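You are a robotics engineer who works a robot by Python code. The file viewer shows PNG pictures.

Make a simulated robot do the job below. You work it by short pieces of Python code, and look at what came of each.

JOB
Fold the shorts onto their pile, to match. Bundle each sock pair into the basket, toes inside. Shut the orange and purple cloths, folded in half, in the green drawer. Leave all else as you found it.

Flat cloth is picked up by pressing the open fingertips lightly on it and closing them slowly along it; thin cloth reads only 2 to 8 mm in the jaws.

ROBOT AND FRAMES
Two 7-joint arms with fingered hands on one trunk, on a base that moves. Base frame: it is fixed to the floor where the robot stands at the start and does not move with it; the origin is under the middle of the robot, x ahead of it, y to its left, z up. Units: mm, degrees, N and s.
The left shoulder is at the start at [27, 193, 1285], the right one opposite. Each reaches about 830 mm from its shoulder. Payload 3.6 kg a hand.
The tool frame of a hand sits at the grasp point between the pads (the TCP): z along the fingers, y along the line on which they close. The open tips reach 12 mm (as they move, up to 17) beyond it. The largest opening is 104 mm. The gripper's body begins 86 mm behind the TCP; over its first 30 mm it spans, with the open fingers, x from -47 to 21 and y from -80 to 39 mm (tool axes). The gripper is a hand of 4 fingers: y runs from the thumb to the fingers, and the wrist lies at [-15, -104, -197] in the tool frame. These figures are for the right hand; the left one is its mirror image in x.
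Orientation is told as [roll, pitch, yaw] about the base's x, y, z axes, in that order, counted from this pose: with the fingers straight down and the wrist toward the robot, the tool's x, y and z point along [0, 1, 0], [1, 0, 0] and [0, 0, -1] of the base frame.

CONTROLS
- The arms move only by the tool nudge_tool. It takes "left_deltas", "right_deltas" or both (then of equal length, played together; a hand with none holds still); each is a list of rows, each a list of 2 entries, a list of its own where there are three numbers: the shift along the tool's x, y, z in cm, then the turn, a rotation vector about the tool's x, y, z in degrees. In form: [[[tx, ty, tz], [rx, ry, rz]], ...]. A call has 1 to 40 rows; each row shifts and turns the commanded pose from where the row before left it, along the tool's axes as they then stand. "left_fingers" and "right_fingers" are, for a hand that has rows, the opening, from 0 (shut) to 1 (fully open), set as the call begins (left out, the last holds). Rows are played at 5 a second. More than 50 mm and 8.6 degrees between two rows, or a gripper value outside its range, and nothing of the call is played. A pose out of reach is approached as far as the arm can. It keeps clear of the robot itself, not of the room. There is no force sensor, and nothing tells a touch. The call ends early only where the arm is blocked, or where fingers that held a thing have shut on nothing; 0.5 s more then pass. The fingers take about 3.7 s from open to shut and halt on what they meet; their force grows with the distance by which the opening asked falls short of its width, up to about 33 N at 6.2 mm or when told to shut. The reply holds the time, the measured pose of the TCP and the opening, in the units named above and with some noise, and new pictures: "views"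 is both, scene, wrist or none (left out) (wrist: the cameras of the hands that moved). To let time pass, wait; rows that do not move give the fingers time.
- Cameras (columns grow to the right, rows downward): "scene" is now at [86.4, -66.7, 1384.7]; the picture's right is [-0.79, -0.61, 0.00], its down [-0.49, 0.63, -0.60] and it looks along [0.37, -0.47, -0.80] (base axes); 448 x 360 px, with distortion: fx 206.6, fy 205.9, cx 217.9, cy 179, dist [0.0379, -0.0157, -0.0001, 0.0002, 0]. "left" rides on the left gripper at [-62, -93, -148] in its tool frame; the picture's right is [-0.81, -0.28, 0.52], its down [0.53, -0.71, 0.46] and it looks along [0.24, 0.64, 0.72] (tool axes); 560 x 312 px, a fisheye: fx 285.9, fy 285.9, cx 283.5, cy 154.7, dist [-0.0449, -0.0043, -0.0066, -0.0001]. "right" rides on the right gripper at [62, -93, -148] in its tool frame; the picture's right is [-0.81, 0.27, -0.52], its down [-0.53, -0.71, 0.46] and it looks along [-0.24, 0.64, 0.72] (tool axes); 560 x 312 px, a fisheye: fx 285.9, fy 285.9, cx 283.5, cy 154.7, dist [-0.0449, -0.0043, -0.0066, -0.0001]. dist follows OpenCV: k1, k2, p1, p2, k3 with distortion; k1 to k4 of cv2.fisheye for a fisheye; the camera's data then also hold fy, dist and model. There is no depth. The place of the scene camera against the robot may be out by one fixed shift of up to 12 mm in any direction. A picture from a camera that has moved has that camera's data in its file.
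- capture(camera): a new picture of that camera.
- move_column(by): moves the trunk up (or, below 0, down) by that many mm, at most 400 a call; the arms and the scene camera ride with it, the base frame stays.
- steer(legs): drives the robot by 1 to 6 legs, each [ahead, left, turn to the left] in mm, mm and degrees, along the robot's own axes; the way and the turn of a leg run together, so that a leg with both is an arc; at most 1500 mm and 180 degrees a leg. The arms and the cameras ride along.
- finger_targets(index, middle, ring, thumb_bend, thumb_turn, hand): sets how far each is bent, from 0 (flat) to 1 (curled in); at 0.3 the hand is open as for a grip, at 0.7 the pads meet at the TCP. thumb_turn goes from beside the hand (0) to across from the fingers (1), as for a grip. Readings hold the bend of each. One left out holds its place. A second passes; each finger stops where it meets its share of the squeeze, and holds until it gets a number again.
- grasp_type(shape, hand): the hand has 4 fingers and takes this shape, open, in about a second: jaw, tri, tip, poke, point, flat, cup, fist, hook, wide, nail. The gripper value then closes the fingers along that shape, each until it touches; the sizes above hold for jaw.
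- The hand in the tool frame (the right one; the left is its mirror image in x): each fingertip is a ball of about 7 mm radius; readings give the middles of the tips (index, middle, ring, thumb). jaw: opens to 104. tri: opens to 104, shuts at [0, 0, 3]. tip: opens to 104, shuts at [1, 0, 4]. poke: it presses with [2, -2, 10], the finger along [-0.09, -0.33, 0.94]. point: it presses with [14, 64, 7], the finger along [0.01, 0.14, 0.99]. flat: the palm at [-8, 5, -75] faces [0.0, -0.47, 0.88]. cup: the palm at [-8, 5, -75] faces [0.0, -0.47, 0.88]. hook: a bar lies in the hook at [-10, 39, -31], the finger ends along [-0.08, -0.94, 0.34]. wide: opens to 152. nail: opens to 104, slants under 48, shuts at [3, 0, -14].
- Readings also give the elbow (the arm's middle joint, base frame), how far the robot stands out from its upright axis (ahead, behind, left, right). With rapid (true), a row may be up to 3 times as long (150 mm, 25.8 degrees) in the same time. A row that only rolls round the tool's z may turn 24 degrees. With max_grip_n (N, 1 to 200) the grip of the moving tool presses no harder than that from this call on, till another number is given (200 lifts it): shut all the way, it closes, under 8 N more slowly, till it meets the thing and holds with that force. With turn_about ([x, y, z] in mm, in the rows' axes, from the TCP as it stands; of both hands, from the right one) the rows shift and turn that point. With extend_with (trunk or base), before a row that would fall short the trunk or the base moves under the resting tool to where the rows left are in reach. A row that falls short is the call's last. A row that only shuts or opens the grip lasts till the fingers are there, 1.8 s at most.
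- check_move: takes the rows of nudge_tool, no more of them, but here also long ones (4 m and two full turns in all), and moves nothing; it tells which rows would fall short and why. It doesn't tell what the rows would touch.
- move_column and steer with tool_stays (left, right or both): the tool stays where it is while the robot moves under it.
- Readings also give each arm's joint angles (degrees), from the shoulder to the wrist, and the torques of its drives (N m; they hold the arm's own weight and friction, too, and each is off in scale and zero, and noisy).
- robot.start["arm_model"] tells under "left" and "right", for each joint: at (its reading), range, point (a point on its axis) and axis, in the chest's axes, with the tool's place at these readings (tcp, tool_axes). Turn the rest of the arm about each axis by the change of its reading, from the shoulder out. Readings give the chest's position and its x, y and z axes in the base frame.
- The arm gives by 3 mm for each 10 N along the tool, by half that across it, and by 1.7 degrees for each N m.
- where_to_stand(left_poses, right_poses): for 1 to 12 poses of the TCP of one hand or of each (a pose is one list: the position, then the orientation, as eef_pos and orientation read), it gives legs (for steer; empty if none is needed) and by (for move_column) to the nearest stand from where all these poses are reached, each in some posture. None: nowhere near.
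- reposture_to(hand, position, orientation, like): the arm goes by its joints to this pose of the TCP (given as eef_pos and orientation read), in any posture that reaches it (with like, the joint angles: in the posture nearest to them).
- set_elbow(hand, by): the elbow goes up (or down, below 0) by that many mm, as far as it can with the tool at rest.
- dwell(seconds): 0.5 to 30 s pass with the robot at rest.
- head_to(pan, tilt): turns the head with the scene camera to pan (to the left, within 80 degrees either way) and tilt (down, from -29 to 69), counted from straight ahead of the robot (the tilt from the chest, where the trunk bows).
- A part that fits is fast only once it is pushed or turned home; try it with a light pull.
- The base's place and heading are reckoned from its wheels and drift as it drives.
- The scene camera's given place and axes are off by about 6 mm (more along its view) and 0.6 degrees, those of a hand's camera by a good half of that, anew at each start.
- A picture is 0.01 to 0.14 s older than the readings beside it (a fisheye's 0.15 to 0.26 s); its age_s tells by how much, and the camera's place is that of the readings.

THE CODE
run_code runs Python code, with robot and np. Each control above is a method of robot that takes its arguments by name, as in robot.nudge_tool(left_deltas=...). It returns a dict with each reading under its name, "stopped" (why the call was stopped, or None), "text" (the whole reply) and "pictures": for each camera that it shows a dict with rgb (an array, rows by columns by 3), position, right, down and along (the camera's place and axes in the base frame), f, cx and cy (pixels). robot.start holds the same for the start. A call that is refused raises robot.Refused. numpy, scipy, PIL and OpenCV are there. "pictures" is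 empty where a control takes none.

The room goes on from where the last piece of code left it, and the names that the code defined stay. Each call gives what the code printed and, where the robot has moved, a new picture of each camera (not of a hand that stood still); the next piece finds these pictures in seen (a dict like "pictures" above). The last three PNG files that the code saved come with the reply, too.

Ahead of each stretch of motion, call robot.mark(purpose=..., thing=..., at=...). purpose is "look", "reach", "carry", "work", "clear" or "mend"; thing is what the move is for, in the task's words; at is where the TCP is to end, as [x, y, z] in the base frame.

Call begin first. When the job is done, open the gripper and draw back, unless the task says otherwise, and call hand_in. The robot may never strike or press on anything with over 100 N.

Request:
begin()

```text
The code runs in /workdir/runs/start0.
time_s: 0.0
left_eef_pos: [477.1, -85.5, 1130.8]
left_orientation: [0.0, 0.0, 0.0]
left_width: 103.5
left_shape: jaw
left_bend: [0.3, 0.3, 0.3, 0.3, 0.97]
left_fingertips: [[-6.0, 58.2, 2.7], [11.0, 58.4, 4.2], [28.4, 59.5, 0.4], [0.0, -59.0, 2.3]]
left_joint angles: [95.4, 7.5, -73.1, 98.5, -134.2, 102.6, -101.1]
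left_joint torques: [16.84, -1.02, 6.34, -0.1, -0.7, -0.1, 0.23]
left_elbow: [338.0, 206.0, 1248.0]
right_eef_pos: [269.1, -393.3, 807.3]
right_orientation: [0.0, 0.0, 0.0]
right_width: 103.7
right_shape: jaw
right_bend: [0.3, 0.3, 0.3, 0.3, 0.97]
right_fingertips: [[6.1, 58.2, 2.8], [-11.2, 58.8, 3.9], [-28.7, 58.8, -0.3], [-0.3, -58.9, 1.9]]
right_joint angles: [-29.7, 84.2, -16.6, 113.1, -17.0, -25.0, 99.9]
right_joint torques: [4.55, 9.98, 3.91, 2.71, -0.47, -0.01, -0.07]
right_elbow: [20.0, -502.0, 1237.0]
trunk travel left (down, up): [-507.0, 29.0]
robot x, y, heading: [-1.4, -0.7, -0.0]
stands out: [550.0, 260.0, 260.0, 570.0]
chest position: [8.0, -0.0, 1290.2]
chest axes: [[0.9714, 0.0, -0.2376], [0.0, 1.0, 0.0], [0.2376, 0.0, 0.9714]]
head pan, tilt: [-52.1, 53.3]
at 0 s; pictures: scene, right, left
```

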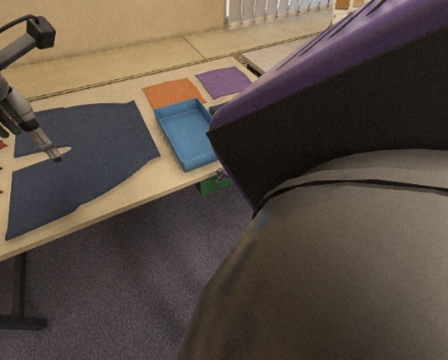

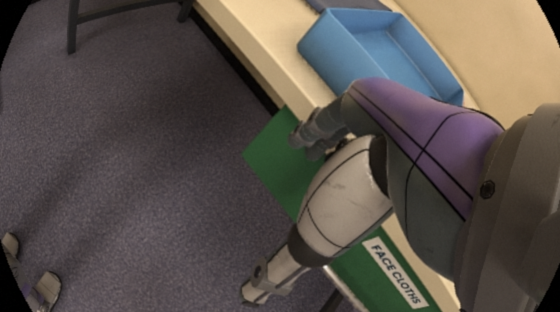

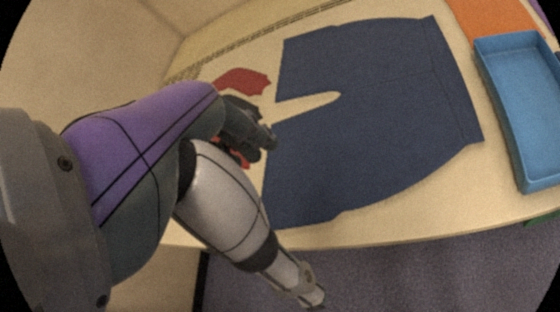

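```python
import numpy as np, cv2, json
from PIL import Image
print(robot.start.keys())
print(robot.start['text'] if 'text' in robot.start else '')
for k,v in robot.start['pictures'].items():
    print(k,{a:b for a,b in v.items() if a!='rgb'})
print(robot.start['arm_model'])
def save(pic,name,s=2.5,crop=None):
    im=pic['rgb'] if isinstance(pic,dict) else pic
    if crop: im=im[crop[1]:crop[3],crop[0]:crop[2]]
    im=cv2.resize(im,None,fx=s,fy=s,interpolation=cv2.INTER_CUBIC)
    Image.fromarray(im).save(name)
robot.mark(purpose='look',thing='the table with shorts, socks and cloths',at=[477,-85,1131])
r=robot.head_to(pan=0,tilt=40)
P0=r['pictures']['scene']
save(P0,'a.png')
print(r['text'])
```

```text
dict_keys(['stopped', 'text', 'time_s', 'left_eef_pos', 'left_orientation', 'left_width', 'left_shape', 'left_bend', 'left_fingertips', 'left_joint angles', 'left_joint torques', 'left_elbow', 'right_eef_pos', 'right_orientation', 'right_width', 'right_shape', 'right_bend', 'right_fingertips', 'right_joint angles', 'right_joint torques', 'right_elbow', 'trunk travel left (down, up)', 'robot x, y, heading', 'stands out', 'chest position', 'chest axes', 'head pan, tilt', 'pictures', 'arm_model'])
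time_s: 0.0
left_eef_pos: [477.1, -85.5, 1130.8]
left_orientation: [0.0, 0.0, 0.0]
left_width: 103.5
left_shape: jaw
left_bend: [0.3, 0.3, 0.3, 0.3, 0.97]
left_fingertips: [[-6.0, 58.2, 2.7], [11.0, 58.4, 4.2], [28.4, 59.5, 0.4], [0.0, -59.0, 2.3]]
left_joint angles: [95.4, 7.5, -73.1, 98.5, -134.2, 102.6, -101.1]
left_joint torques: [16.84, -1.02, 6.34, -0.1, -0.7, -0.1, 0.23]
left_elbow: [338.0, 206.0, 1248.0]
right_eef_pos: [269.1, -393.3, 807.3]
right_orientation: [0.0, 0.0, 0.0]
right_width: 103.7
right_shape: jaw
right_bend: [0.3, 0.3, 0.3, 0.3, 0.97]
right_fingertips: [[6.1, 58.2, 2.8], [-11.2, 58.8, 3.9], [-28.7, 58.8, -0.3], [-0.3, -58.9, 1.9]]
right_joint angles: [-29.7, 84.2, -16.6, 113.1, -17.0, -25.0, 99.9]
right_joint torques: [4.55, 9.98, 3.91, 2.71, -0.47, -0.01, -0.07]
right_elbow: [20.0, -502.0, 1237.0]
trunk travel left (down, up): [-507.0, 29.0]
robot x, y, heading: [-1.4, -0.7, -0.0]
stands out: [550.0, 260.0, 260.0, 570.0]
chest position: [8.0, -0.0, 1290.2]
chest axes: [[0.9714, 0.0, -0.2376], [0.0, 1.0, 0.0], [0.2376, 0.0, 0.9714]]
head pan, tilt: [-52.1, 53.3]
scene {'position': array([  86.4,  -66.7, 1384.7]), 'right': array([-0.7895, -0.6138,  0.    ]), 'down': array([-0.4918,  0.6326, -0.5982]), 'along': array([ 0.3672, -0.4723, -0.8013]), 'f': 206.6, 'cx': 217.9, 'cy': 179.0, 'fy': 205.9, 'dist': array([ 0.0379, -0.0157, -0.0001,  0.0002,  0.    ]), 'model': 'radial', 'age_s': 0.039}
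right {'position': array([ 176.2, -330.7,  954.5]), 'right': array([ 0.2753, -0.8109,  0.5164]), 'down': array([-0.7131, -0.5325, -0.4559]), 'along': array([ 0.6447, -0.2427, -0.7249]), 'f': 285.9, 'cx': 283.5, 'cy': 154.7, 'fy': 285.9, 'dist': array([-0.0449, -0.0043, -0.0066, -0.0001]), 'model': 'fisheye', 'age_s': 0.212}
left {'position': array([ 383.4, -149.2, 1278.1]), 'right': array([-0.2746, -0.8104, -0.5177]), 'down': array([-0.7138,  0.5325, -0.455 ]), 'along': array([ 0.6443,  0.2446, -0.7247]), 'f': 285.9, 'cx': 283.5, 'cy': 154.7, 'fy': 285.9, 'dist': array([-0.0449, -0.0043, -0.0066, -0.0001]), 'model': 'fisheye', 'age_s': 0.21}
{'left': {'at': [95.41, 7.5, -73.13, 98.51, -134.17, 102.62, -101.08], 'range': [[-66.0, 170.0], [-23.0, 147.0], [-147.0, 147.0], [2.0, 144.0], [-164.0, 164.0], [-115.0, 115.0], [-172.0, 172.0]], 'point': [[20.0, 124.6, 0.0], [20.0, 192.6, 0.0], [112.4, 204.8, 8.7], [330.8, 205.6, 37.9], [355.0, 117.1, 68.0], [345.2, -70.5, 123.5], [387.8, -70.5, 88.7]], 'axis': [[0.0, -1.0, 0.0], [-0.0942, 0.0, 0.9956], [-0.987, -0.1305, -0.0934], [0.1279, -0.2877, -0.9492], [0.0501, 0.9577, -0.2835], [0.6213, 0.1924, 0.7596], [-0.774, -0.0002, 0.6332]], 'slides': [False, False, False, False, False, False, False], 'tcp': [493.5, -85.5, -43.3], 'tool_axes': [[-0.0003, 1.0, -0.0001], [0.9715, 0.0003, 0.2371], [0.2371, 0.0, -0.9715]]}, 'right': {'at': [-29.68, 84.21, -16.62, 113.12, -16.95, -25.04, 99.89], 'range': [[-66.0, 170.0], [-23.0, 147.0], [-147.0, 147.0], [2.0, 144.0], [-164.0, 164.0], [-115.0, 115.0], [-172.0, 172.0]], 'point': [[20.0, -124.6, 0.0], [20.0, -192.6, 0.0], [15.3, -285.7, -8.2], [24.6, -502.2, -48.4], [91.6, -490.1, -117.0], [220.0, -408.4, -240.2], [262.6, -408.4, -275.0]], 'axis': [[0.0, -1.0, 0.0], [-0.8688, 0.0, 0.4951], [-0.0499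, -0.9949, -0.0876], [0.7205, -0.0966, 0.6866], [0.6556, 0.4173, -0.6293], [0.6234, 0.1711, 0.7629], [0.7743, 0.0003, -0.6328]], 'slides': [False, False, False, False, False, False, False], 'tcp': [368.3, -393.3, -407.0], 'tool_axes': [[0.0003, 1.0, 0.0007], [0.9714, -0.0004, 0.2376], [0.2376, 0.0006, -0.9714]]}}
time_s: 1.6
left_eef_pos: [477.1, -85.5, 1130.8]
left_orientation: [0.0, 0.0, 0.0]
left_width: 103.5
left_shape: jaw
left_bend: [0.3, 0.3, 0.3, 0.3, 0.97]
left_fingertips: [[-6.0, 58.2, 2.7], [11.0, 58.4, 4.2], [28.4, 59.5, 0.4], [0.0, -59.0, 2.3]]
left_joint angles: [95.4, 7.5, -73.1, 98.5, -134.2, 102.6, -101.1]
left_joint torques: [16.72, -0.68, 6.56, -0.33, -0.78, -0.04, 0.19]
left_elbow: [338.0, 206.0, 1248.0]
right_eef_pos: [269.1, -393.3, 807.3]
right_orientation: [0.0, 0.0, 0.0]
right_width: 103.7
right_shape: jaw
right_bend: [0.3, 0.3, 0.3, 0.3, 0.97]
right_fingertips: [[6.1, 58.2, 2.8], [-11.2, 58.8, 3.9], [-28.7, 58.8, -0.3], [-0.3, -58.9, 1.9]]
right_joint angles: [-29.7, 84.2, -16.6, 113.1, -16.9, -25.0, 99.9]
right_joint torques: [4.66, 9.89, 3.83, 2.56, -0.45, -0.03, -0.06]
right_elbow: [20.0, -502.0, 1237.0]
trunk travel left (down, up): [-507.0, 29.0]
robot x, y, heading: [-1.4, -0.7, -0.0]
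stands out: [550.0, 260.0, 260.0, 570.0]
chest position: [8.0, -0.0, 1290.2]
chest axes: [[0.9714, 0.0, -0.2376], [0.0, 1.0, 0.0], [0.2376, 0.0, 0.9714]]
head pan, tilt: [-0.1, 40.1]
at 2 s; pictures: scene, a.png
```

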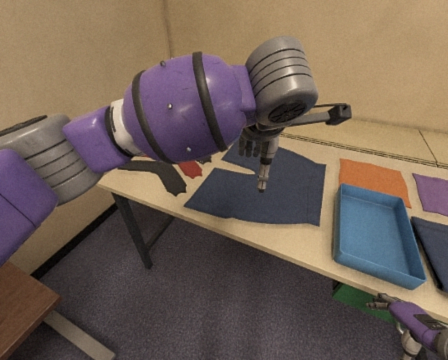

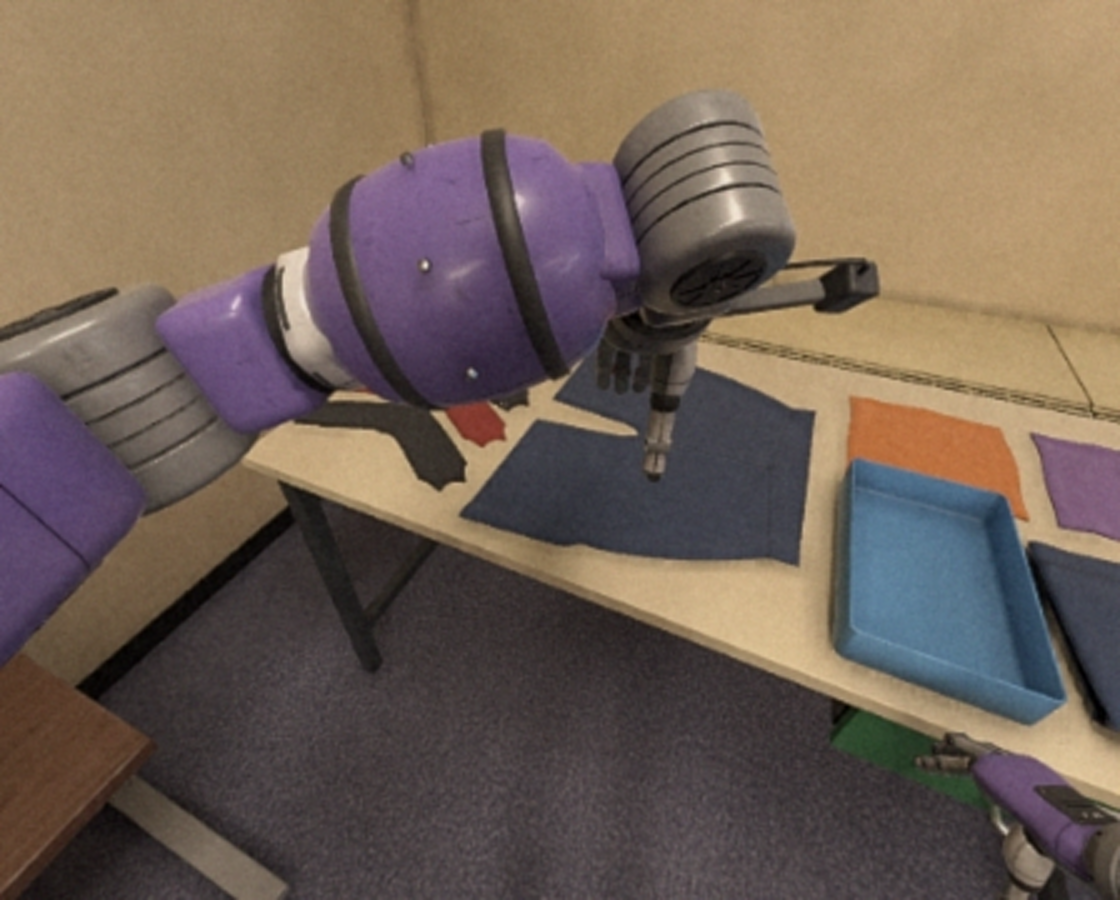

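```python
r=robot.head_to(pan=-35,tilt=35)
P1=r['pictures']['scene']
save(P1,'a.png',3)
print({a:b for a,b in P1.items() if a!='rgb'})
print({a:b for a,b in P0.items() if a!='rgb'})
save(robot.start['pictures']['left'],'b.png',2.5)
save(robot.start['pictures']['right'],'c.png',2.5)
```

```text
{'position': array([ 118.7,  -58.8, 1414.8]), 'right': array([-0.5725, -0.8199,  0.    ]), 'down': array([-0.4697,  0.328 , -0.8196]), 'along': array([ 0.672 , -0.4692, -0.5729]), 'f': 206.6, 'cx': 217.9, 'cy': 179.0, 'fy': 205.9, 'dist': array([ 0.0379, -0.0157, -0.0001,  0.0002,  0.    ]), 'model': 'radial', 'age_s': 0.02}
{'position': array([ 1.3310e+02, -1.0000e-01,  1.4059e+03]), 'right': array([-0.001, -1.   ,  0.   ]), 'down': array([-6.436e-01,  7.000e-04, -7.654e-01]), 'along': array([ 0.7654, -0.0008, -0.6436]), 'f': 206.6, 'cx': 217.9, 'cy': 179.0, 'fy': 205.9, 'dist': array([ 0.0379, -0.0157, -0.0001,  0.0002,  0.    ]), 'model': 'radial', 'age_s': 0.046}
at 3 s; pictures: scene, a.png, b.png, c.png
```

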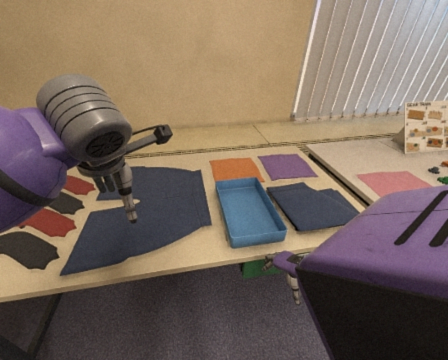

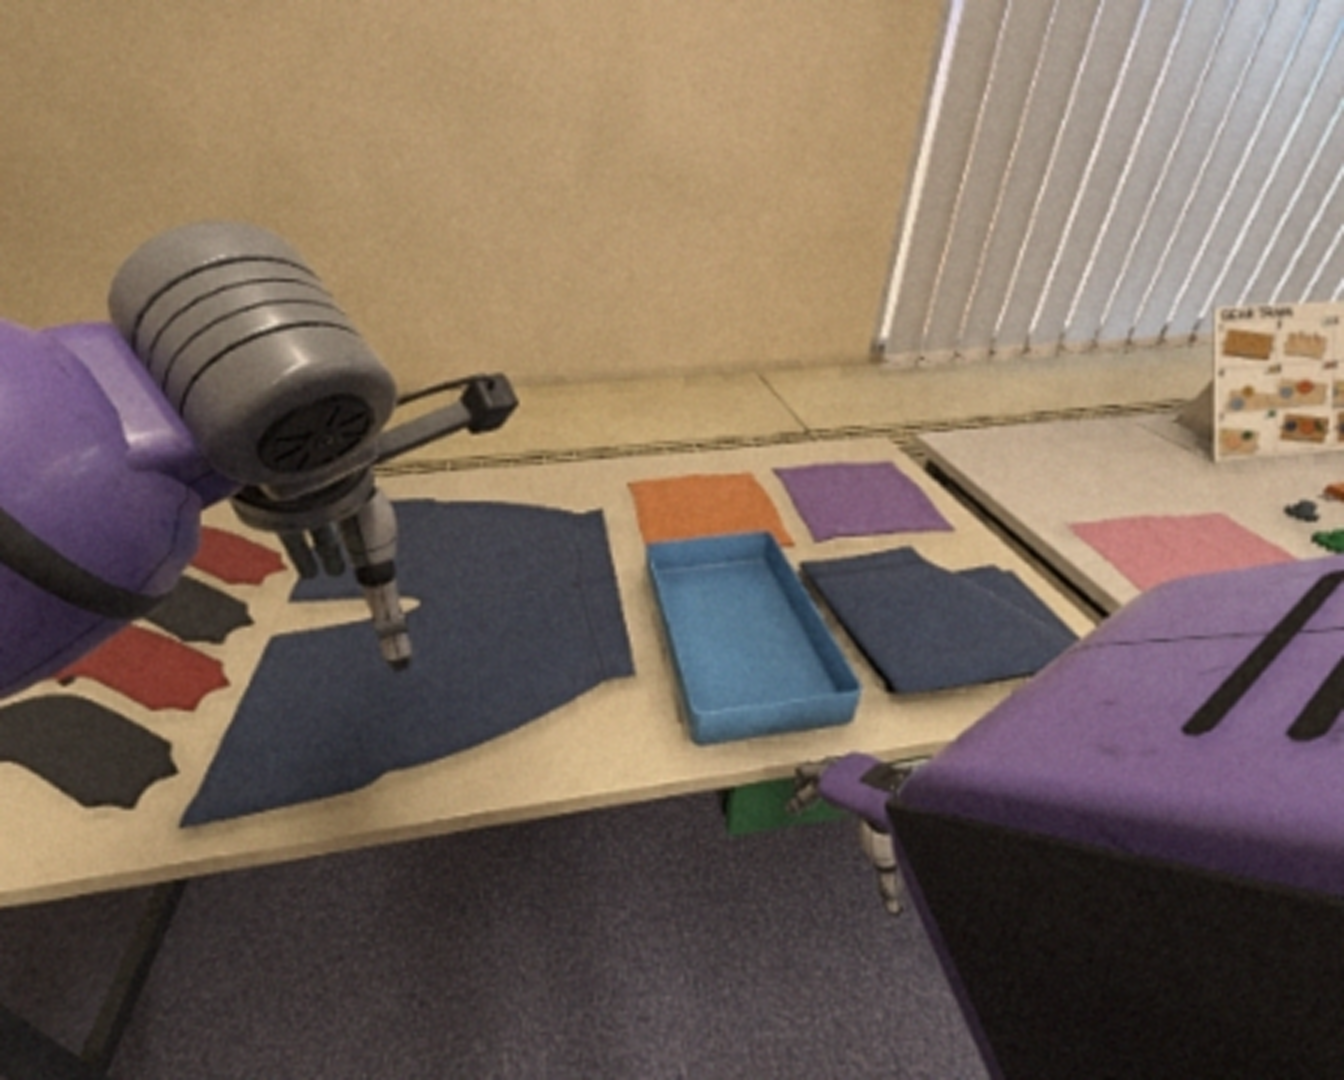

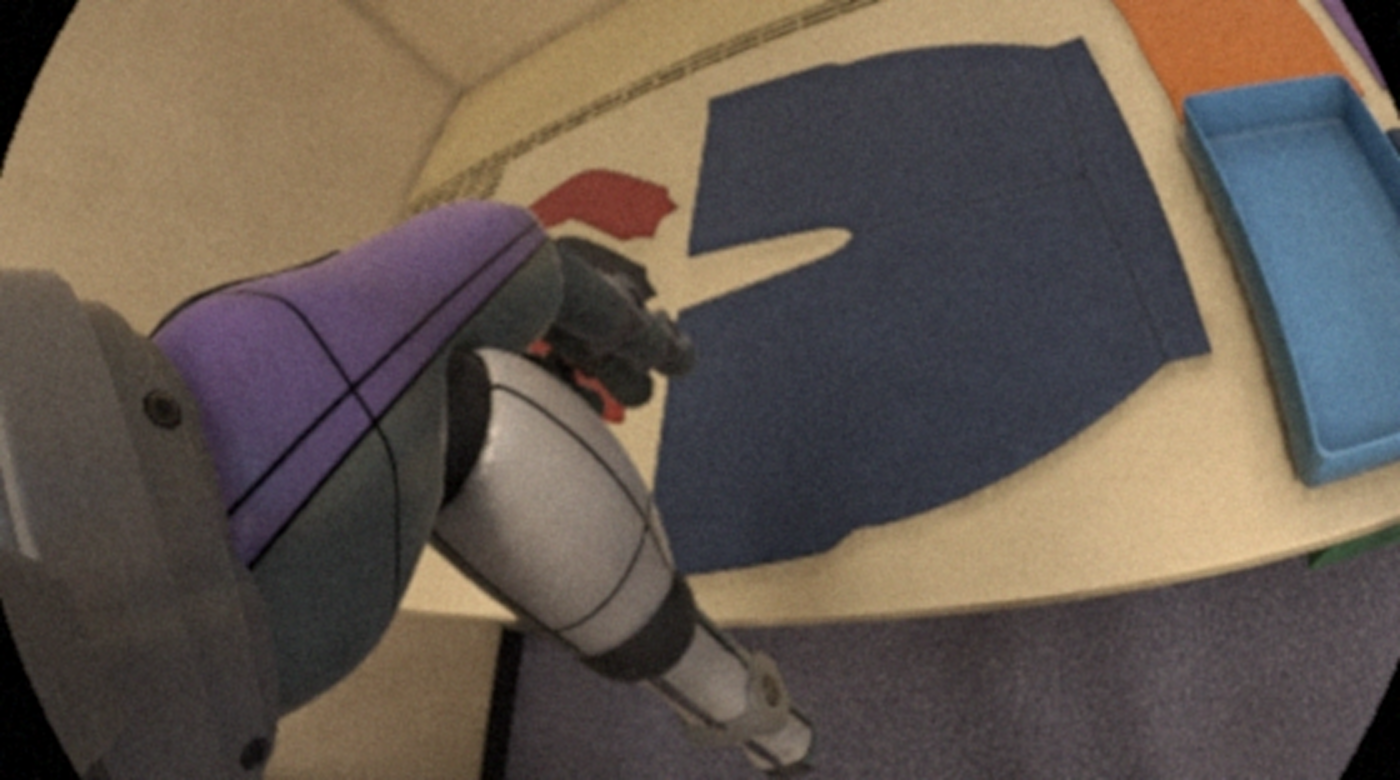

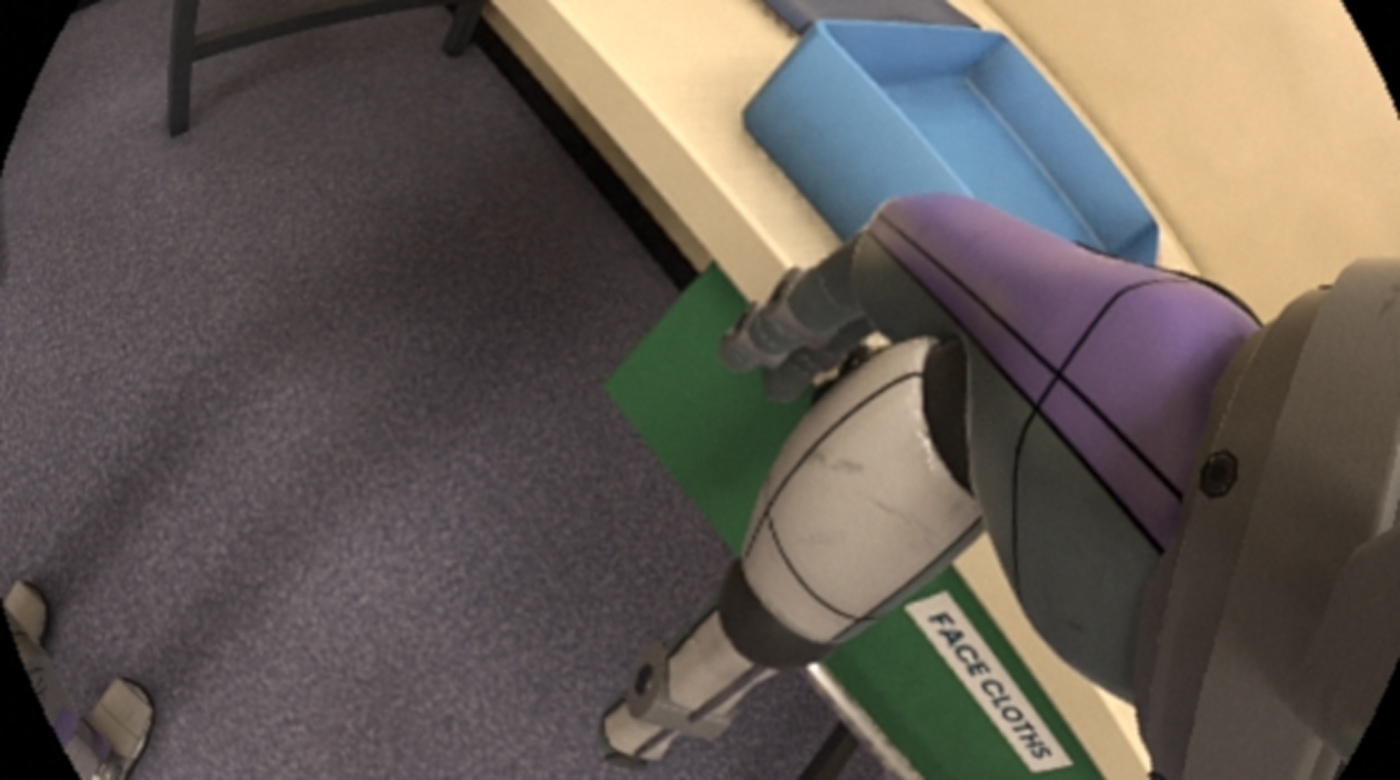

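```python
from scipy.spatial.transform import Rotation as Rot
def KD(p):
    return np.array([[p['f'],0,p['cx']],[0,p.get('fy',p['f']),p['cy']],[0,0,1.]]),np.array(p['dist'],float)
def camR(p): return np.array([p['right'],p['down'],p['along']],float).T
def ray(p,uv):
    K,D=KD(p); uv=np.array(uv,float).reshape(-1,1,2)
    if p['model']=='fisheye': n=cv2.fisheye.undistortPoints(uv,K,D.reshape(4,1))
    else: n=cv2.undistortPoints(uv,K,D)
    n=n.reshape(-1,2); d=np.c_[n,np.ones(len(n))]@camR(p).T
    return d/np.linalg.norm(d,axis=1,keepdims=True)
def onz(p,uv,z):
    d=ray(p,uv); o=np.array(p['position'],float)
    return o+d*((z-o[2])/d[:,2:3])
def proj(p,X):
    X=np.array(X,float).reshape(-1,3); c=(X-p['position'])@camR(p); K,D=KD(p)
    if p['model']=='fisheye':
        rr=np.hypot(c[:,0],c[:,1])+1e-9; th=np.arctan2(rr,c[:,2])
        td=th*(1+D[0]*th**2+D[1]*th**4+D[2]*th**6+D[3]*th**8)
        x=c[:,0]/rr*td; y=c[:,1]/rr*td; bad=th>1.35
    else:
        zz=np.maximum(c[:,2],1e-6); a=c[:,0]/zz; b=c[:,1]/zz; r2=a*a+b*b
        k=1+D[0]*r2+D[1]*r2**2+D[4]*r2**3
        x=a*k+2*D[2]*a*b+D[3]*(r2+2*a*a); y=b*k+D[2]*(r2+2*b*b)+2*D[3]*a*b; bad=(c[:,2]<=0)|(r2>2.6)
    uv=np.c_[K[0,0]*x+K[0,2],K[1,1]*y+K[1,2]]; uv[bad]=-1000
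    return uv
def tri(obs):
    A=np.zeros((3,3));b=np.zeros(3);L=[]
    for p,uv in obs:
        d=ray(p,uv)[0];o=np.array(p['position'],float);M=np.eye(3)-np.outer(d,d);A+=M;b+=M@o;L.append((M,o))
    X=np.linalg.solve(A,b)
    return X.round(1),[round(float(np.linalg.norm(M@(X-o))),1) for M,o in L]
SL=robot.start['pictures']['left'];SR=robot.start['pictures']['right'];SS=robot.start['pictures']['scene']
def u(x,y,s): return ((x+.5)/s-.5,(y+.5)/s-.5)
print(tri([(SL,u(1210,351,2.5)),(P1,u(634,673,3)),(P0,u(799,565,2.5))]))
print(tri([(SL,u(1084,38,2.5)),(P1,u(602,510,3)),(P0,u(815,411,2.5))]))
print(tri([(SL,u(851,236,2.5)),(P1,u(420,604,3)),(P0,u(638,434,2.5))]))
print(tri([(SL,u(680,313,2.5)),(P1,u(272,637,3)),(P0,u(538,420,2.5))]))
print(tri([(SL,u(689,255,2.5)),(P1,u(290,601,3)),(P0,u(555,398,2.5))]))
print('basket rim', tri([(SL,u(1185,100,2.5)),(P1,u(647,545,3)),(P0,u(855,460,2.5)),(SR,u(1003,35,2.5))]))
print('basket rim', tri([(P1,u(695,712,3)),(P0,u(851,628,2.5)),(SR,u(820,22,2.5))]))
print('basket foot', tri([(P1,u(698,742,3)),(SL,u(1310,485,2.5)),(SR,u(745,120,2.5))]))
print('drawer corner', tri([(P1,u(729,836,3)),(P0,u(832,745,2.5)),(SR,u(605,385,2.5))]))
```

```text
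(array([ 545.5, -326.5,  866.2]), [1.8, 2.8, 3.7])
(array([ 803. , -435.5,  917.9]), [3.7, 6.1, 6.6])
(array([ 833.6, -166.5,  845.8]), [8.8, 4.5, 5.8])
(array([896.6,   9.4, 829.3]), [9.7, 6.5, 4.3])
(array([962.7, -22.8, 830.7]), [10.4, 5.3, 5.5])
basket rim (array([ 742.6, -485.6,  863.5]), [11.0, 9.3, 4.4, 4.2])
basket rim (array([ 463. , -352.8,  859.1]), [4.0, 2.2, 2.5])
basket foot (array([ 445.7, -353.1,  813.7]), [12.1, 7.3, 6.5])
drawer corner (array([ 415.3, -381.8,  647.2]), [5.1, 2.3, 6.1])
at 3 s; pictures: none, as the robot has not moved
```

```python
def ortho(p,z,c,ang,w,h,s=1.0,grid=100,lab=True):
    # view centred on c (x,y); picture up = direction ang (deg), s px/mm. labels in rotated coords (u ahead, v left)
    a=np.radians(ang); eu=np.array([np.cos(a),np.sin(a)]); ev=np.array([-np.sin(a),np.cos(a)])
    W,H=int(w*s),int(h*s); jj,ii=np.meshgrid(np.arange(W),np.arange(H))
    cu,cv_=np.dot(c,eu),np.dot(c,ev)
    U=cu+(H/2-ii)/s; V=cv_+(W/2-jj)/s
    X=np.stack([U*eu[0]+V*ev[0],U*eu[1]+V*ev[1],np.full(U.shape,float(z))],-1).reshape(-1,3)
    uv=proj(p,X).astype(np.float32).reshape(H,W,2)
    im=cv2.remap(p['rgb'],uv[...,0],uv[...,1],cv2.INTER_CUBIC)
    if grid:
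        ov=im.copy()
        for g in np.arange(np.ceil((cu-h/2)/grid)*grid,cu+h/2,grid):
            i=int(round(H/2-(g-cu)*s)); cv2.line(ov,(0,i),(W,i),(255,255,255),1); cv2.putText(im,'%d'%g,(2,i-3),0,.45,(0,255,255),1); cv2.putText(ov,'%d'%g,(2,i-3),0,.45,(0,255,255),1)
        for g in np.arange(np.ceil((cv_-w/2)/grid)*grid,cv_+w/2,grid):
            j=int(round(W/2-(g-cv_)*s)); cv2.line(ov,(j,0),(j,H),(255,255,255),1); cv2.putText(im,'%d'%g,(j+2,12),0,.45,(0,255,255),1); cv2.putText(ov,'%d'%g,(j+2,12),0,.45,(0,255,255),1)
        im=cv2.addWeighted(im,.72,ov,.28,0)
    return im
for z in (790,810,830):
    e1=onz(P1,[u(0,886,3),u(900,748,3)],z); e0=onz(P0,[u(245,461,2.5),u(1000,745,2.5)],z)
    eL=onz(SL,[u(420,608,2.5),u(1390,510,2.5)],z); eR=onz(SR,[u(545,0,2.5),u(790,262,2.5)],z)
    for n,e in (('P1',e1),('P0',e0),('L',eL),('R',eR)):
        d=e[0]-e[1]; an=np.degrees(np.arctan2(d[1],d[0]))-90
        nn=np.array([np.cos(np.radians(-23)),np.sin(np.radians(-23)),0])
        print(z,n,e.round(0).tolist(),round(an,1),(e@nn).round(0))
Image.fromarray(ortho(P1,810,(700,-400),-23,2200,1000,.65)).save('a.png')
Image.fromarray(ortho(P0,810,(700,-400),-23,2200,1000,.65)).save('b.png')
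Image.fromarray(ortho(SL,810,(700,-400),-23,2200,1000,.65)).save('c.png')
```

```text
790 P1 [[731.0, 282.0, 790.0], [332.0, -559.0, 790.0]] -25.4 [563. 524.]
790 P0 [[831.0, 535.0, 790.0], [363.0, -493.0, 790.0]] -24.5 [556. 527.]
790 L [[778.0, 448.0, 790.0], [379.0, -414.0, 790.0]] -24.8 [541. 511.]
790 R [[467.0, -243.0, 790.0], [402.0, -398.0, 790.0]] -22.6 [525. 526.]
810 P1 [[712.0, 271.0, 810.0], [325.0, -543.0, 810.0]] -25.4 [549. 511.]
810 P0 [[808.0, 517.0, 810.0], [356.0, -477.0, 810.0]] -24.5 [542. 514.]
810 L [[761.0, 424.0, 810.0], [379.0, -403.0, 810.0]] -24.8 [535. 506.]
810 R [[432.0, -253.0, 810.0], [375.0, -390.0, 810.0]] -22.6 [497. 498.]
830 P1 [[692.0, 260.0, 830.0], [318.0, -527.0, 830.0]] -25.4 [535. 499.]
830 P0 [[785.0, 500.0, 830.0], [348.0, -461.0, 830.0]] -24.5 [528. 501.]
830 L [[745.0, 399.0, 830.0], [379.0, -392.0, 830.0]] -24.8 [530. 502.]
830 R [[397.0, -264.0, 830.0], [347.0, -382.0, 830.0]] -22.6 [468. 469.]
at 3 s; pictures: a.png, b.png, c.png
```

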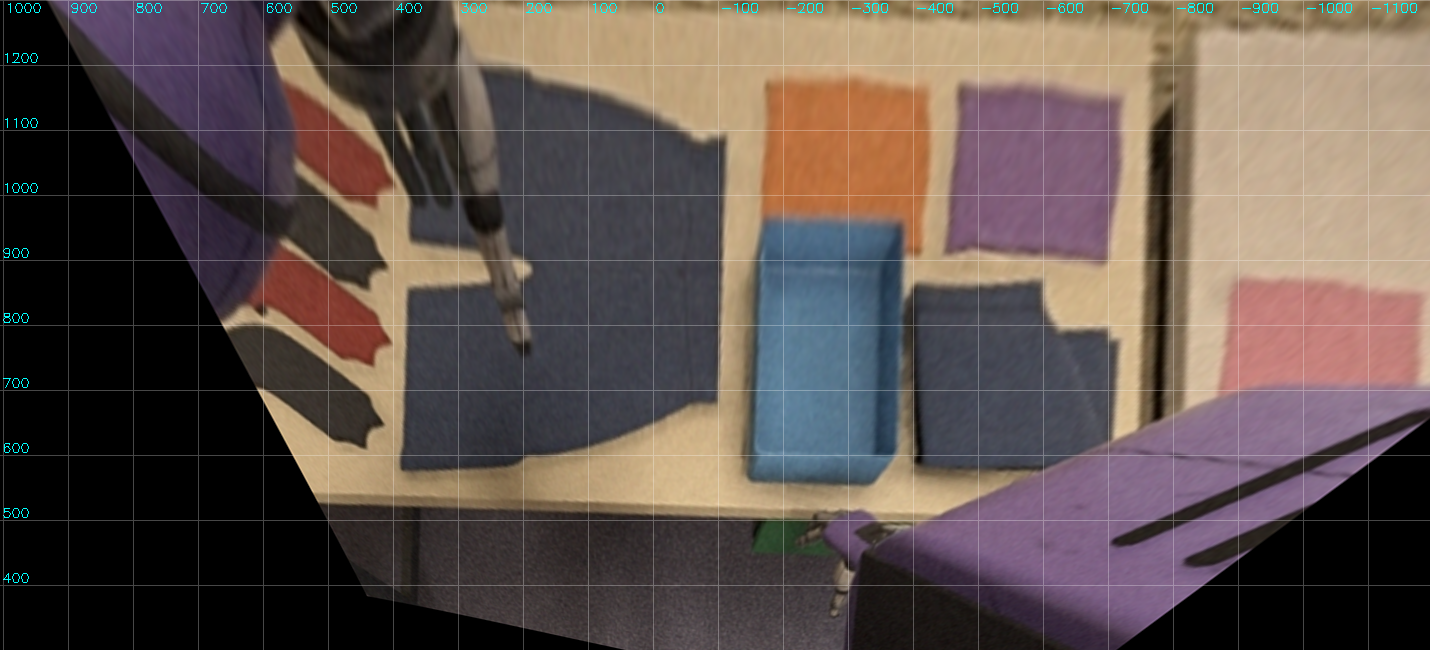

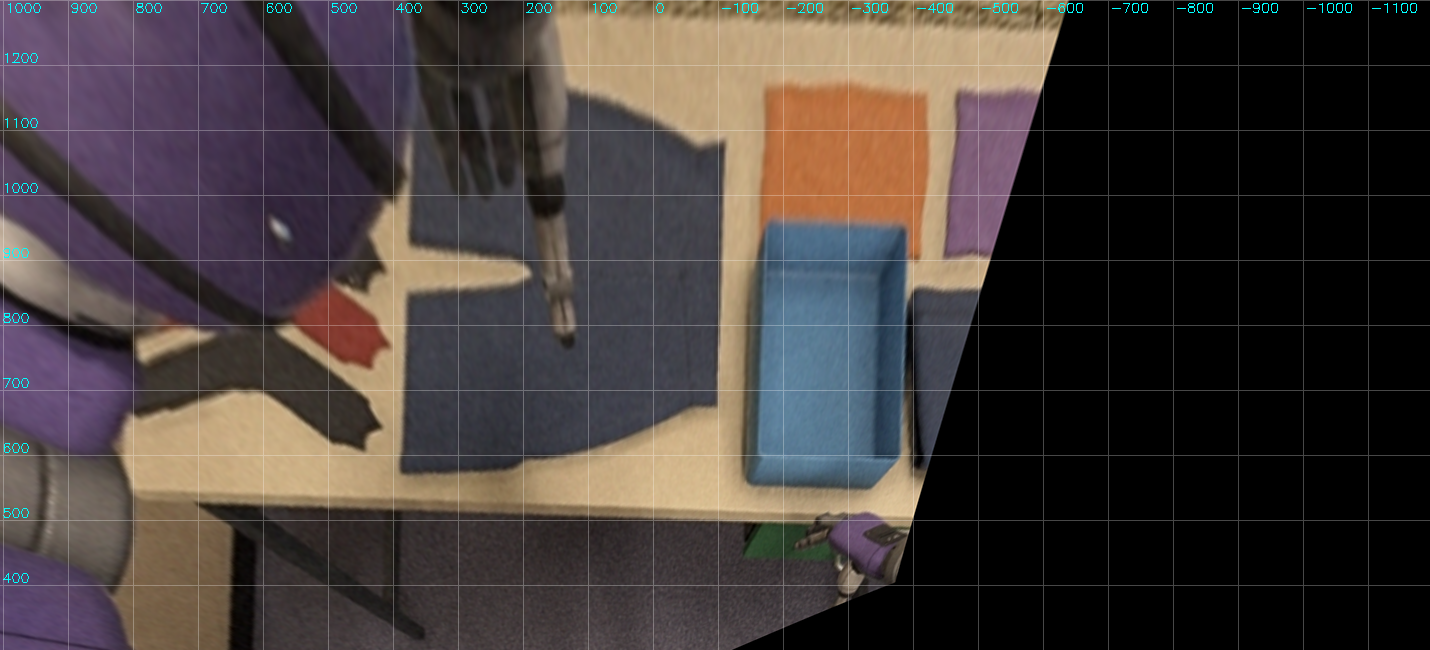

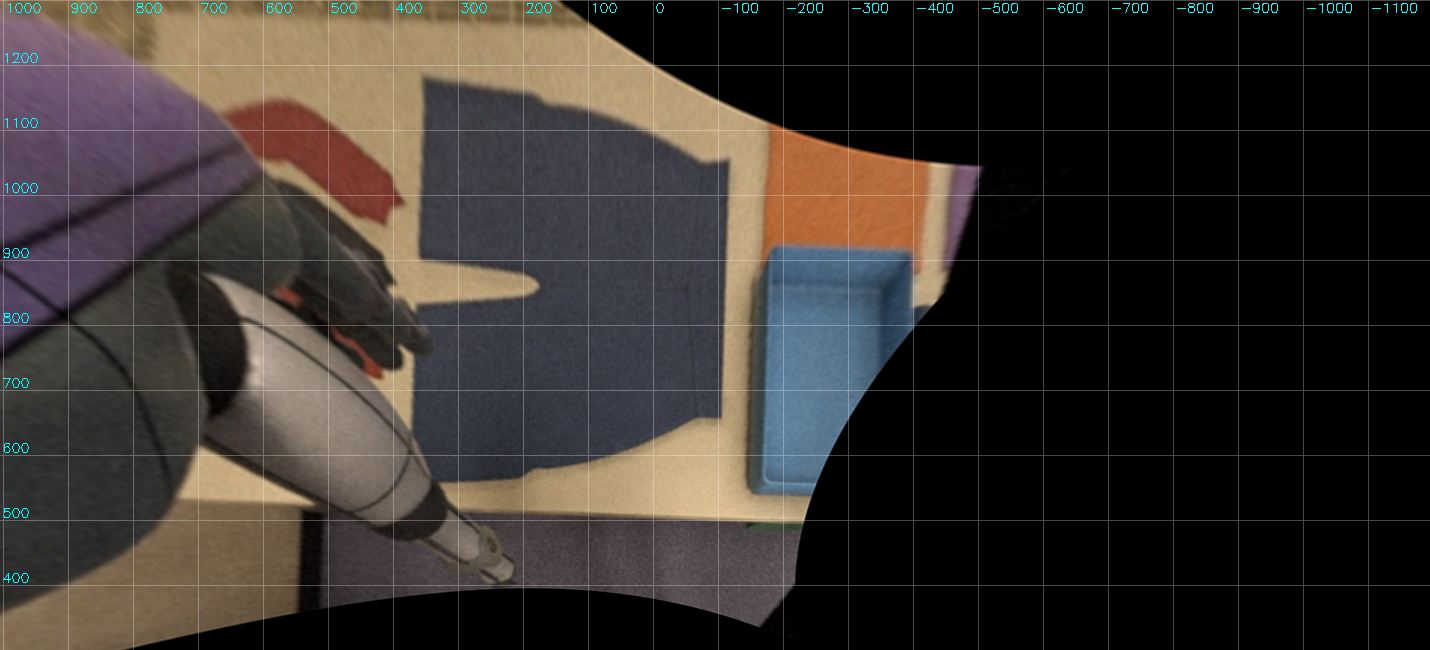

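```python
r=robot.head_to(pan=35,tilt=58)
P2=r['pictures']['scene']
save(P2,'a.png',2.5)
TH=-24.7
def T2B(u_,v_,z=None):
    a=np.radians(TH); x=u_*np.cos(a)-v_*np.sin(a); y=u_*np.sin(a)+v_*np.cos(a)
    return np.array([x,y] if z is None else [x,y,z])
def B2T(p):
    p=np.array(p,float); a=np.radians(TH); q=p.copy()
    q[...,0]=p[...,0]*np.cos(a)+p[...,1]*np.sin(a); q[...,1]=-p[...,0]*np.sin(a)+p[...,1]*np.cos(a); return q
def pose(u_,v_,z,yaw=0,roll=0,pitch=0): return [*map(float,T2B(u_,v_,z)),roll,pitch,TH+yaw]
print(B2T([269,-393,807]),B2T([477,-85,1131]))
for z in (450,600,750): print(z,B2T(onz(P0,[u(155,745,2.5)],z)))
print(B2T(onz(P0,[u(288,890,2.5),u(372,668,2.5)],0)))
print(robot.where_to_stand(left_poses=[pose(1160,300,810),pose(620,300,810),pose(880,300,1100)],right_poses=[pose(1060,-130,810),pose(690,-130,810),pose(880,-130,1100)]))
```

```text
[ 408.61045976 -244.63747092  807.        ] [ 468.87710195  122.09939911 1131.        ]
450 [[170.97949685 802.65239664 450.        ]]
600 [[163.13109141 685.41338525 600.        ]]
750 [[155.28268598 568.17437386 750.        ]]
[[121.5644622  642.7634439    0.        ]
 [570.79953541 794.07113692   0.        ]]
{'stopped': None, 'text': 'legs: None\nby: None', 'legs': None, 'by': None, 'pictures': {}}
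at 5 s; pictures: scene, a.png
```

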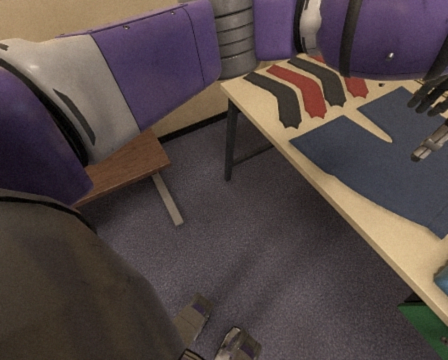

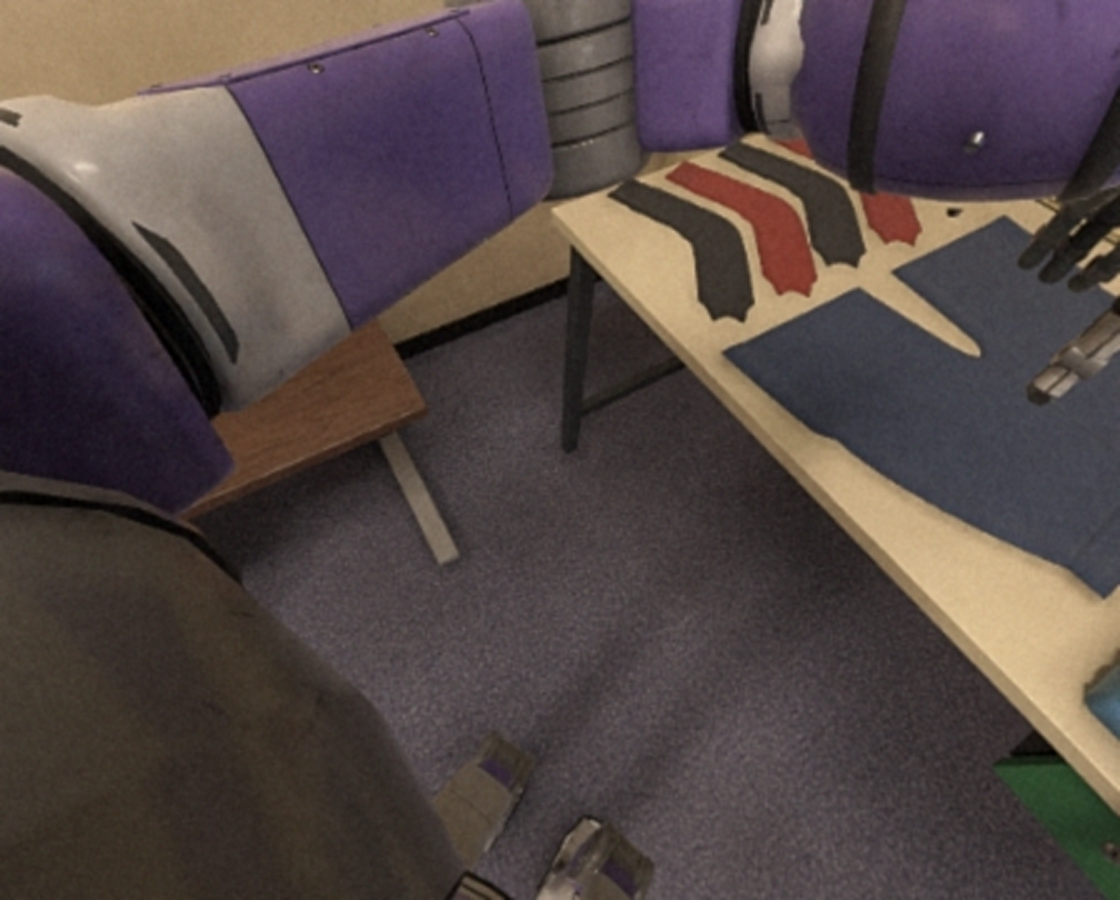

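```python
print('brown corner',[B2T(tri([(P0,u(155,745,2.5)),(P2,u(427,408,2.5))])[0])])
print('feet',B2T(onz(P2,[u(500,735,2.5),u(630,835,2.5)],30)),onz(P2,[u(500,735,2.5),u(630,835,2.5)],30))
print('table corner',B2T(onz(P2,[u(553,210,2.5)],800)))
def wts(L=None,R=None):
    kw={}
    if L: kw['left_poses']=L
    if R: kw['right_poses']=R
    r=robot.where_to_stand(**kw); 
    return r['legs'],r['by']
for uu in (700,800,900,1000,1050,1100,1150):
    print(uu,wts([pose(uu,300,810)],[pose(uu,-100,810)]))
for p in (-20,-35):
  for uu in (1000,1100,1150):
    print(p,uu,wts([pose(uu,300,810,pitch=p)],[pose(uu,-100,810,pitch=p)]))
```

```text
brown corner [array([157.86877877, 608.98534357, 701.5       ])]
feet [[ 19.96427057 199.40652268  30.        ]
 [169.68571014 -95.41695704  30.        ]] [[ 101.4631232   172.82004518   30.        ]
 [ 114.28925064 -157.5931569    30.        ]]
table corner [[527.80527907 836.50406989 800.        ]]
700 ([[150.0, 0.0, 0.0]], -200.0)
800 ([[225.0, -75.0, 0.0]], -200.0)
900 ([[375.0, -75.0, 0.0]], -100.0)
1000 ([[450.0, -150.0, 0.0]], -100.0)
1050 ([[525.0, -75.0, 0.0]], -100.0)
1100 ([[450.0, -150.0, 0.0], [0.0, 0.0, -15.0]], -200.0)
1150 ([[525.0, -150.0, 0.0], [0.0, 0.0, -30.0]], -100.0)
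-20 1000 ([[375.0, -75.0, 0.0]], -200.0)
-20 1100 ([[450.0, -150.0, 0.0], [0.0, 0.0, -15.0]], -100.0)
-20 1150 ([[450.0, -150.0, 0.0], [0.0, 0.0, -15.0]], -200.0)
-35 1000 ([[375.0, -75.0, 0.0]], -200.0)
-35 1100 ([[450.0, -150.0, 0.0], [0.0, 0.0, -15.0]], -100.0)
-35 1150 ([[450.0, -150.0, 0.0], [0.0, 0.0, -15.0]], -200.0)
at 5 s; pictures: scene
```

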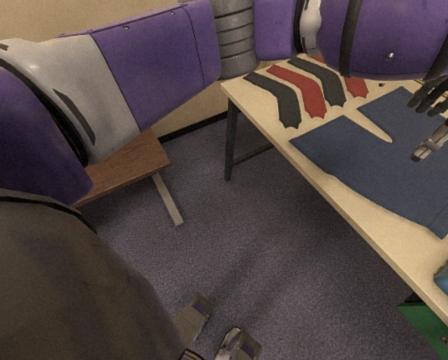

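```python
from scipy.spatial.transform import Slerp
R0=np.array([[0,1,0],[1,0,0],[0,0,-1.]]).T
def ori2R(o): return Rot.from_euler('xyz',o,degrees=True).as_matrix()@R0
def R2ori(R): return Rot.from_matrix(R@R0.T).as_euler('xyz',degrees=True)
ST=dict(r)
def cur(h): return np.array(ST[h+'_eef_pos'],float),ori2R(ST[h+'_orientation'])
def rows_from(p,R,poses):
    rows=[]
    for q,Q in poses:
        rows.append([[float(x) for x in R.T@(q-p)/10],[float(x) for x in Rot.from_matrix(R.T@Q).as_rotvec(degrees=True)]]); p,R=q,Q
    return rows
for x in (600,650,700,750,800,850,900):
    p,R=cur('left')
    rr=robot.check_move(left_deltas=rows_from(p,R,[(np.array([x,190,810.]),ori2R([0,0,0]))]))
    print(x,rr['text'])
```

```text
600 every row is in reach
left fingertips at the last pose, as now bent (base frame): [[658.0, 184.0, 807.0], [659.0, 201.0, 806.0], [660.0, 218.0, 810.0], [541.0, 190.0, 808.0]]
650 every row is in reach
left fingertips at the last pose, as now bent (base frame): [[708.0, 184.0, 807.0], [709.0, 201.0, 806.0], [710.0, 218.0, 810.0], [591.0, 190.0, 808.0]]
700 left hand would fall short: row 1 (row 1: the arm is stretched; short by 42.0 mm and 0.0 degrees; the last pose is in reach with the trunk moved by -100.0 mm; with extend_with the robot looks for a place from which the rows are in reach)
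left fingertips at the last pose, as now bent (base frame): [[758.0, 184.0, 807.0], [759.0, 201.0, 806.0], [760.0, 218.0, 810.0], [641.0, 190.0, 808.0]]
750 left hand would fall short: row 1 (row 1: the arm is stretched; short by 102.0 mm and 0.0 degrees; the last pose is in reach with the trunk moved by -100.0 mm; with extend_with the robot looks for a place from which the rows are in reach)
left fingertips at the last pose, as now bent (base frame): [[808.0, 184.0, 807.0], [809.0, 201.0, 806.0], [810.0, 218.0, 810.0], [691.0, 190.0, 808.0]]
800 left hand would fall short: row 1 (row 1: the arm is stretched; short by 160.0 mm and 0.0 degrees; the last pose is in reach with the trunk moved by -250.0 mm; with extend_with the robot looks for a place from which the rows are in reach)
left fingertips at the last pose, as now bent (base frame): [[858.0, 184.0, 807.0], [859.0, 201.0, 806.0], [860.0, 218.0, 810.0], [741.0, 190.0, 808.0]]
850 left hand would fall short: row 1 (row 1: the arm is stretched; short by 216.0 mm and 0.0 degrees; no clear posture reaches the last pose from here; it does with the base 100.0 mm ahead and 0.0 to the left and the trunk moved by -300.0; with extend_with the robot looks for a place from which the rows are in reach)
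left fingertips at the last pose, as now bent (base frame): [[908.0, 184.0, 807.0], [909.0, 201.0, 806.0], [910.0, 218.0, 810.0], [791.0, 190.0, 808.0]]
900 left hand would fall short: row 1 (row 1: the arm is stretched; short by 270.0 mm and 0.0 degrees; no clear posture reaches the last pose from here; it does with the base 200.0 mm ahead and 0.0 to the left and the trunk moved by -150.0; with extend_with the robot looks for a place from which the rows are in reach)
left fingertips at the last pose, as now bent (base frame): [[958.0, 184.0, 807.0], [959.0, 201.0, 806.0], [960.0, 218.0, 810.0], [841.0, 190.0, 808.0]]
at 5 s; pictures: scene
```

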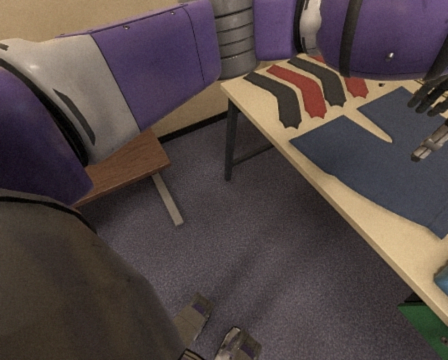

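```python
from scipy.interpolate import PchipInterpolator
CMD={}
def upd(r):
    global ST
    ST.update({k:v for k,v in r.items() if k not in('pictures',)})
    return r
def sync(*hs):
    for h in (hs or ('left','right')): CMD[h]=cur(h)
def P(u_,v_,z,yaw=0,roll=0,pitch=0):
    # pose in table coordinates; roll/pitch/yaw about the table's axes
    R=Rot.from_euler('z',TH,degrees=True).as_matrix()@ori2R([roll,pitch,yaw])
    return (T2B(u_,v_,z),R)
def PB(x,y,z,o=(0,0,0)): return (np.array([x,y,z],float),ori2R(o))
def plan(W,v=45,w=8,ease=True,start=None):
    hs=list(W); n=len(W[hs[0]])
    pts={h:[(start or CMD)[h]]+list(W[h]) for h in hs}
    dur=[]
    for i in range(n):
        d=0.05
        for h in hs:
            a,b=pts[h][i],pts[h][i+1]
            vv=v[i] if np.ndim(v) else v
            d=max(d,np.linalg.norm(b[0]-a[0])/vv,np.degrees(Rot.from_matrix(a[1].T@b[1]).magnitude())/w)
        dur.append(d)
    t=np.r_[0,np.cumsum(dur)]; N=max(1,int(np.ceil(t[-1]+(1 if ease and t[-1]>2 else 0))))
    while True:
        wt=np.ones(N)
        if ease and N>=4: wt[0]=.55; wt[-1]=.45
        s=np.cumsum(wt)/wt.sum()*t[-1]; s[-1]=t[-1]; s=np.minimum(s,t[-1])
        out={};ok=True
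        for h in hs:
            pp=PchipInterpolator(t,np.array([a[0] for a in pts[h]]))(s)
            RR=Slerp(t,Rot.from_matrix(np.array([a[1] for a in pts[h]])))(s).as_matrix()
            out[h]=list(zip(pp,RR))
            rw=rows_from(*pts[h][0],out[h])
            if max(np.linalg.norm(x[0]) for x in rw)>4.95 or max(np.linalg.norm(x[1]) for x in rw)>8.5: ok=False
        if ok: return out
        N+=1
def brief():
    s=''
    for h in('left','right'):
        p,R=cur(h); o=R2ori(Rot.from_euler('z',-TH,degrees=True).as_matrix()@R)
        s+='%s T%s o%s w%.1f j%s\n'%(h,B2T(p).round(1).tolist(),o.round(1).tolist(),ST[h+'_width'],[int(a) for a in ST[h+'_joint angles']])
    b=ST['robot x, y, heading']
    s+='base T%s hd %.1f chest T%s tilt %.1f trunk %s out %s t=%s'%(B2T(b[:2]).round(0).tolist(),b[2]-TH,B2T(ST['chest position']).round(0).tolist(),np.degrees(np.arcsin(-ST['chest axes'][0][2])),ST['trunk travel left (down, up)'],ST['stands out'],ST['time_s'])
    print(s)
def chk(L=None,R=None,**kw):
    W={h:x for h,x in(('left',L),('right',R)) if x}
    out=plan(W,**kw)
    for h in out:
        k=max(1,int(np.ceil(len(out[h])/40))); out[h]=out[h][::-1][::k][::-1]
    t=robot.check_move(**{h+'_deltas':rows_from(*CMD[h],out[h]) for h in out})['text']
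    print(len(out[h]),'rows:','\n'.join(l for l in t.split('\n') if 'fingertips at' not in l))
    return 'every row is in reach' in t and 'fall short' not in t
def play(out,lf=None,rf=None,views=None,**kw):
    N=len(next(iter(out.values()))); nch=int(np.ceil(N/40)); sz=int(np.ceil(N/nch))
    for i in range(0,N,sz):
        a=dict(kw)
        for h in out: a[h+'_deltas']=rows_from(*CMD[h],out[h][i:i+sz])
        if lf is not None and 'left' in out: a['left_fingers']=lf
        if rf is not None and 'right' in out: a['right_fingers']=rf
        if views and i+sz>=N: a['views']=views
        r=upd(robot.nudge_tool(**a))
        for h in out: CMD[h]=out[h][i:i+sz][-1]
        extra=[l for l in r['text'].split('\n') if not any(l.startswith(k) for k in('time_s','left_','right_','trunk travel','robot x','stands out','chest ','head pan'))]
        if extra: print('NOTE',extra)
        if r['stopped']:
            print('STOPPED',r['stopped']); sync(*out); return r
    return r
def go(L=None,R=None,lf=None,rf=None,v=45,w=8,ease=True,views=None,**kw):
    W={h:x for h,x in(('left',L),('right',R)) if x}
    return play(plan(W,v,w,ease),lf,rf,views,**kw)
def cap(cam,n=1):
    ps=[robot.capture(camera=cam)['pictures'][cam] for _ in range(n)]
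    p=dict(ps[-1]); p['rgb']=np.mean([q['rgb'].astype(float) for q in ps],0).round().astype(np.uint8); return p
upd(r); sync()
L=[PB(440,90,1110),PB(400,260,1060)]; Rr=[PB(270,-380,960),PB(380,-230,1040)]
ok=chk(L,Rr)
if ok:
    robot.mark(purpose='reach',thing='the shorts',at=[380,-230,1040])
    go(L,Rr); brief()
    robot.mark(purpose='look',thing='the pile of shorts',at=[380,-230,1040])
    upd(robot.head_to(pan=-45,tilt=42))
    P3=cap('scene',6); save(P3,'a.png',3)
    PR=cap('right',4); save(PR,'b.png',2.5)
```

```text
12 rows: right hand would fall short: row 10 (row 10: joint 4 at its end (1 is at the shoulder); short by 32.0 mm and 0.0 degrees; another posture of the arm reaches the last pose; with extend_with the robot looks for a place from which the rows are in reach)
at 5 s; pictures: scene
```

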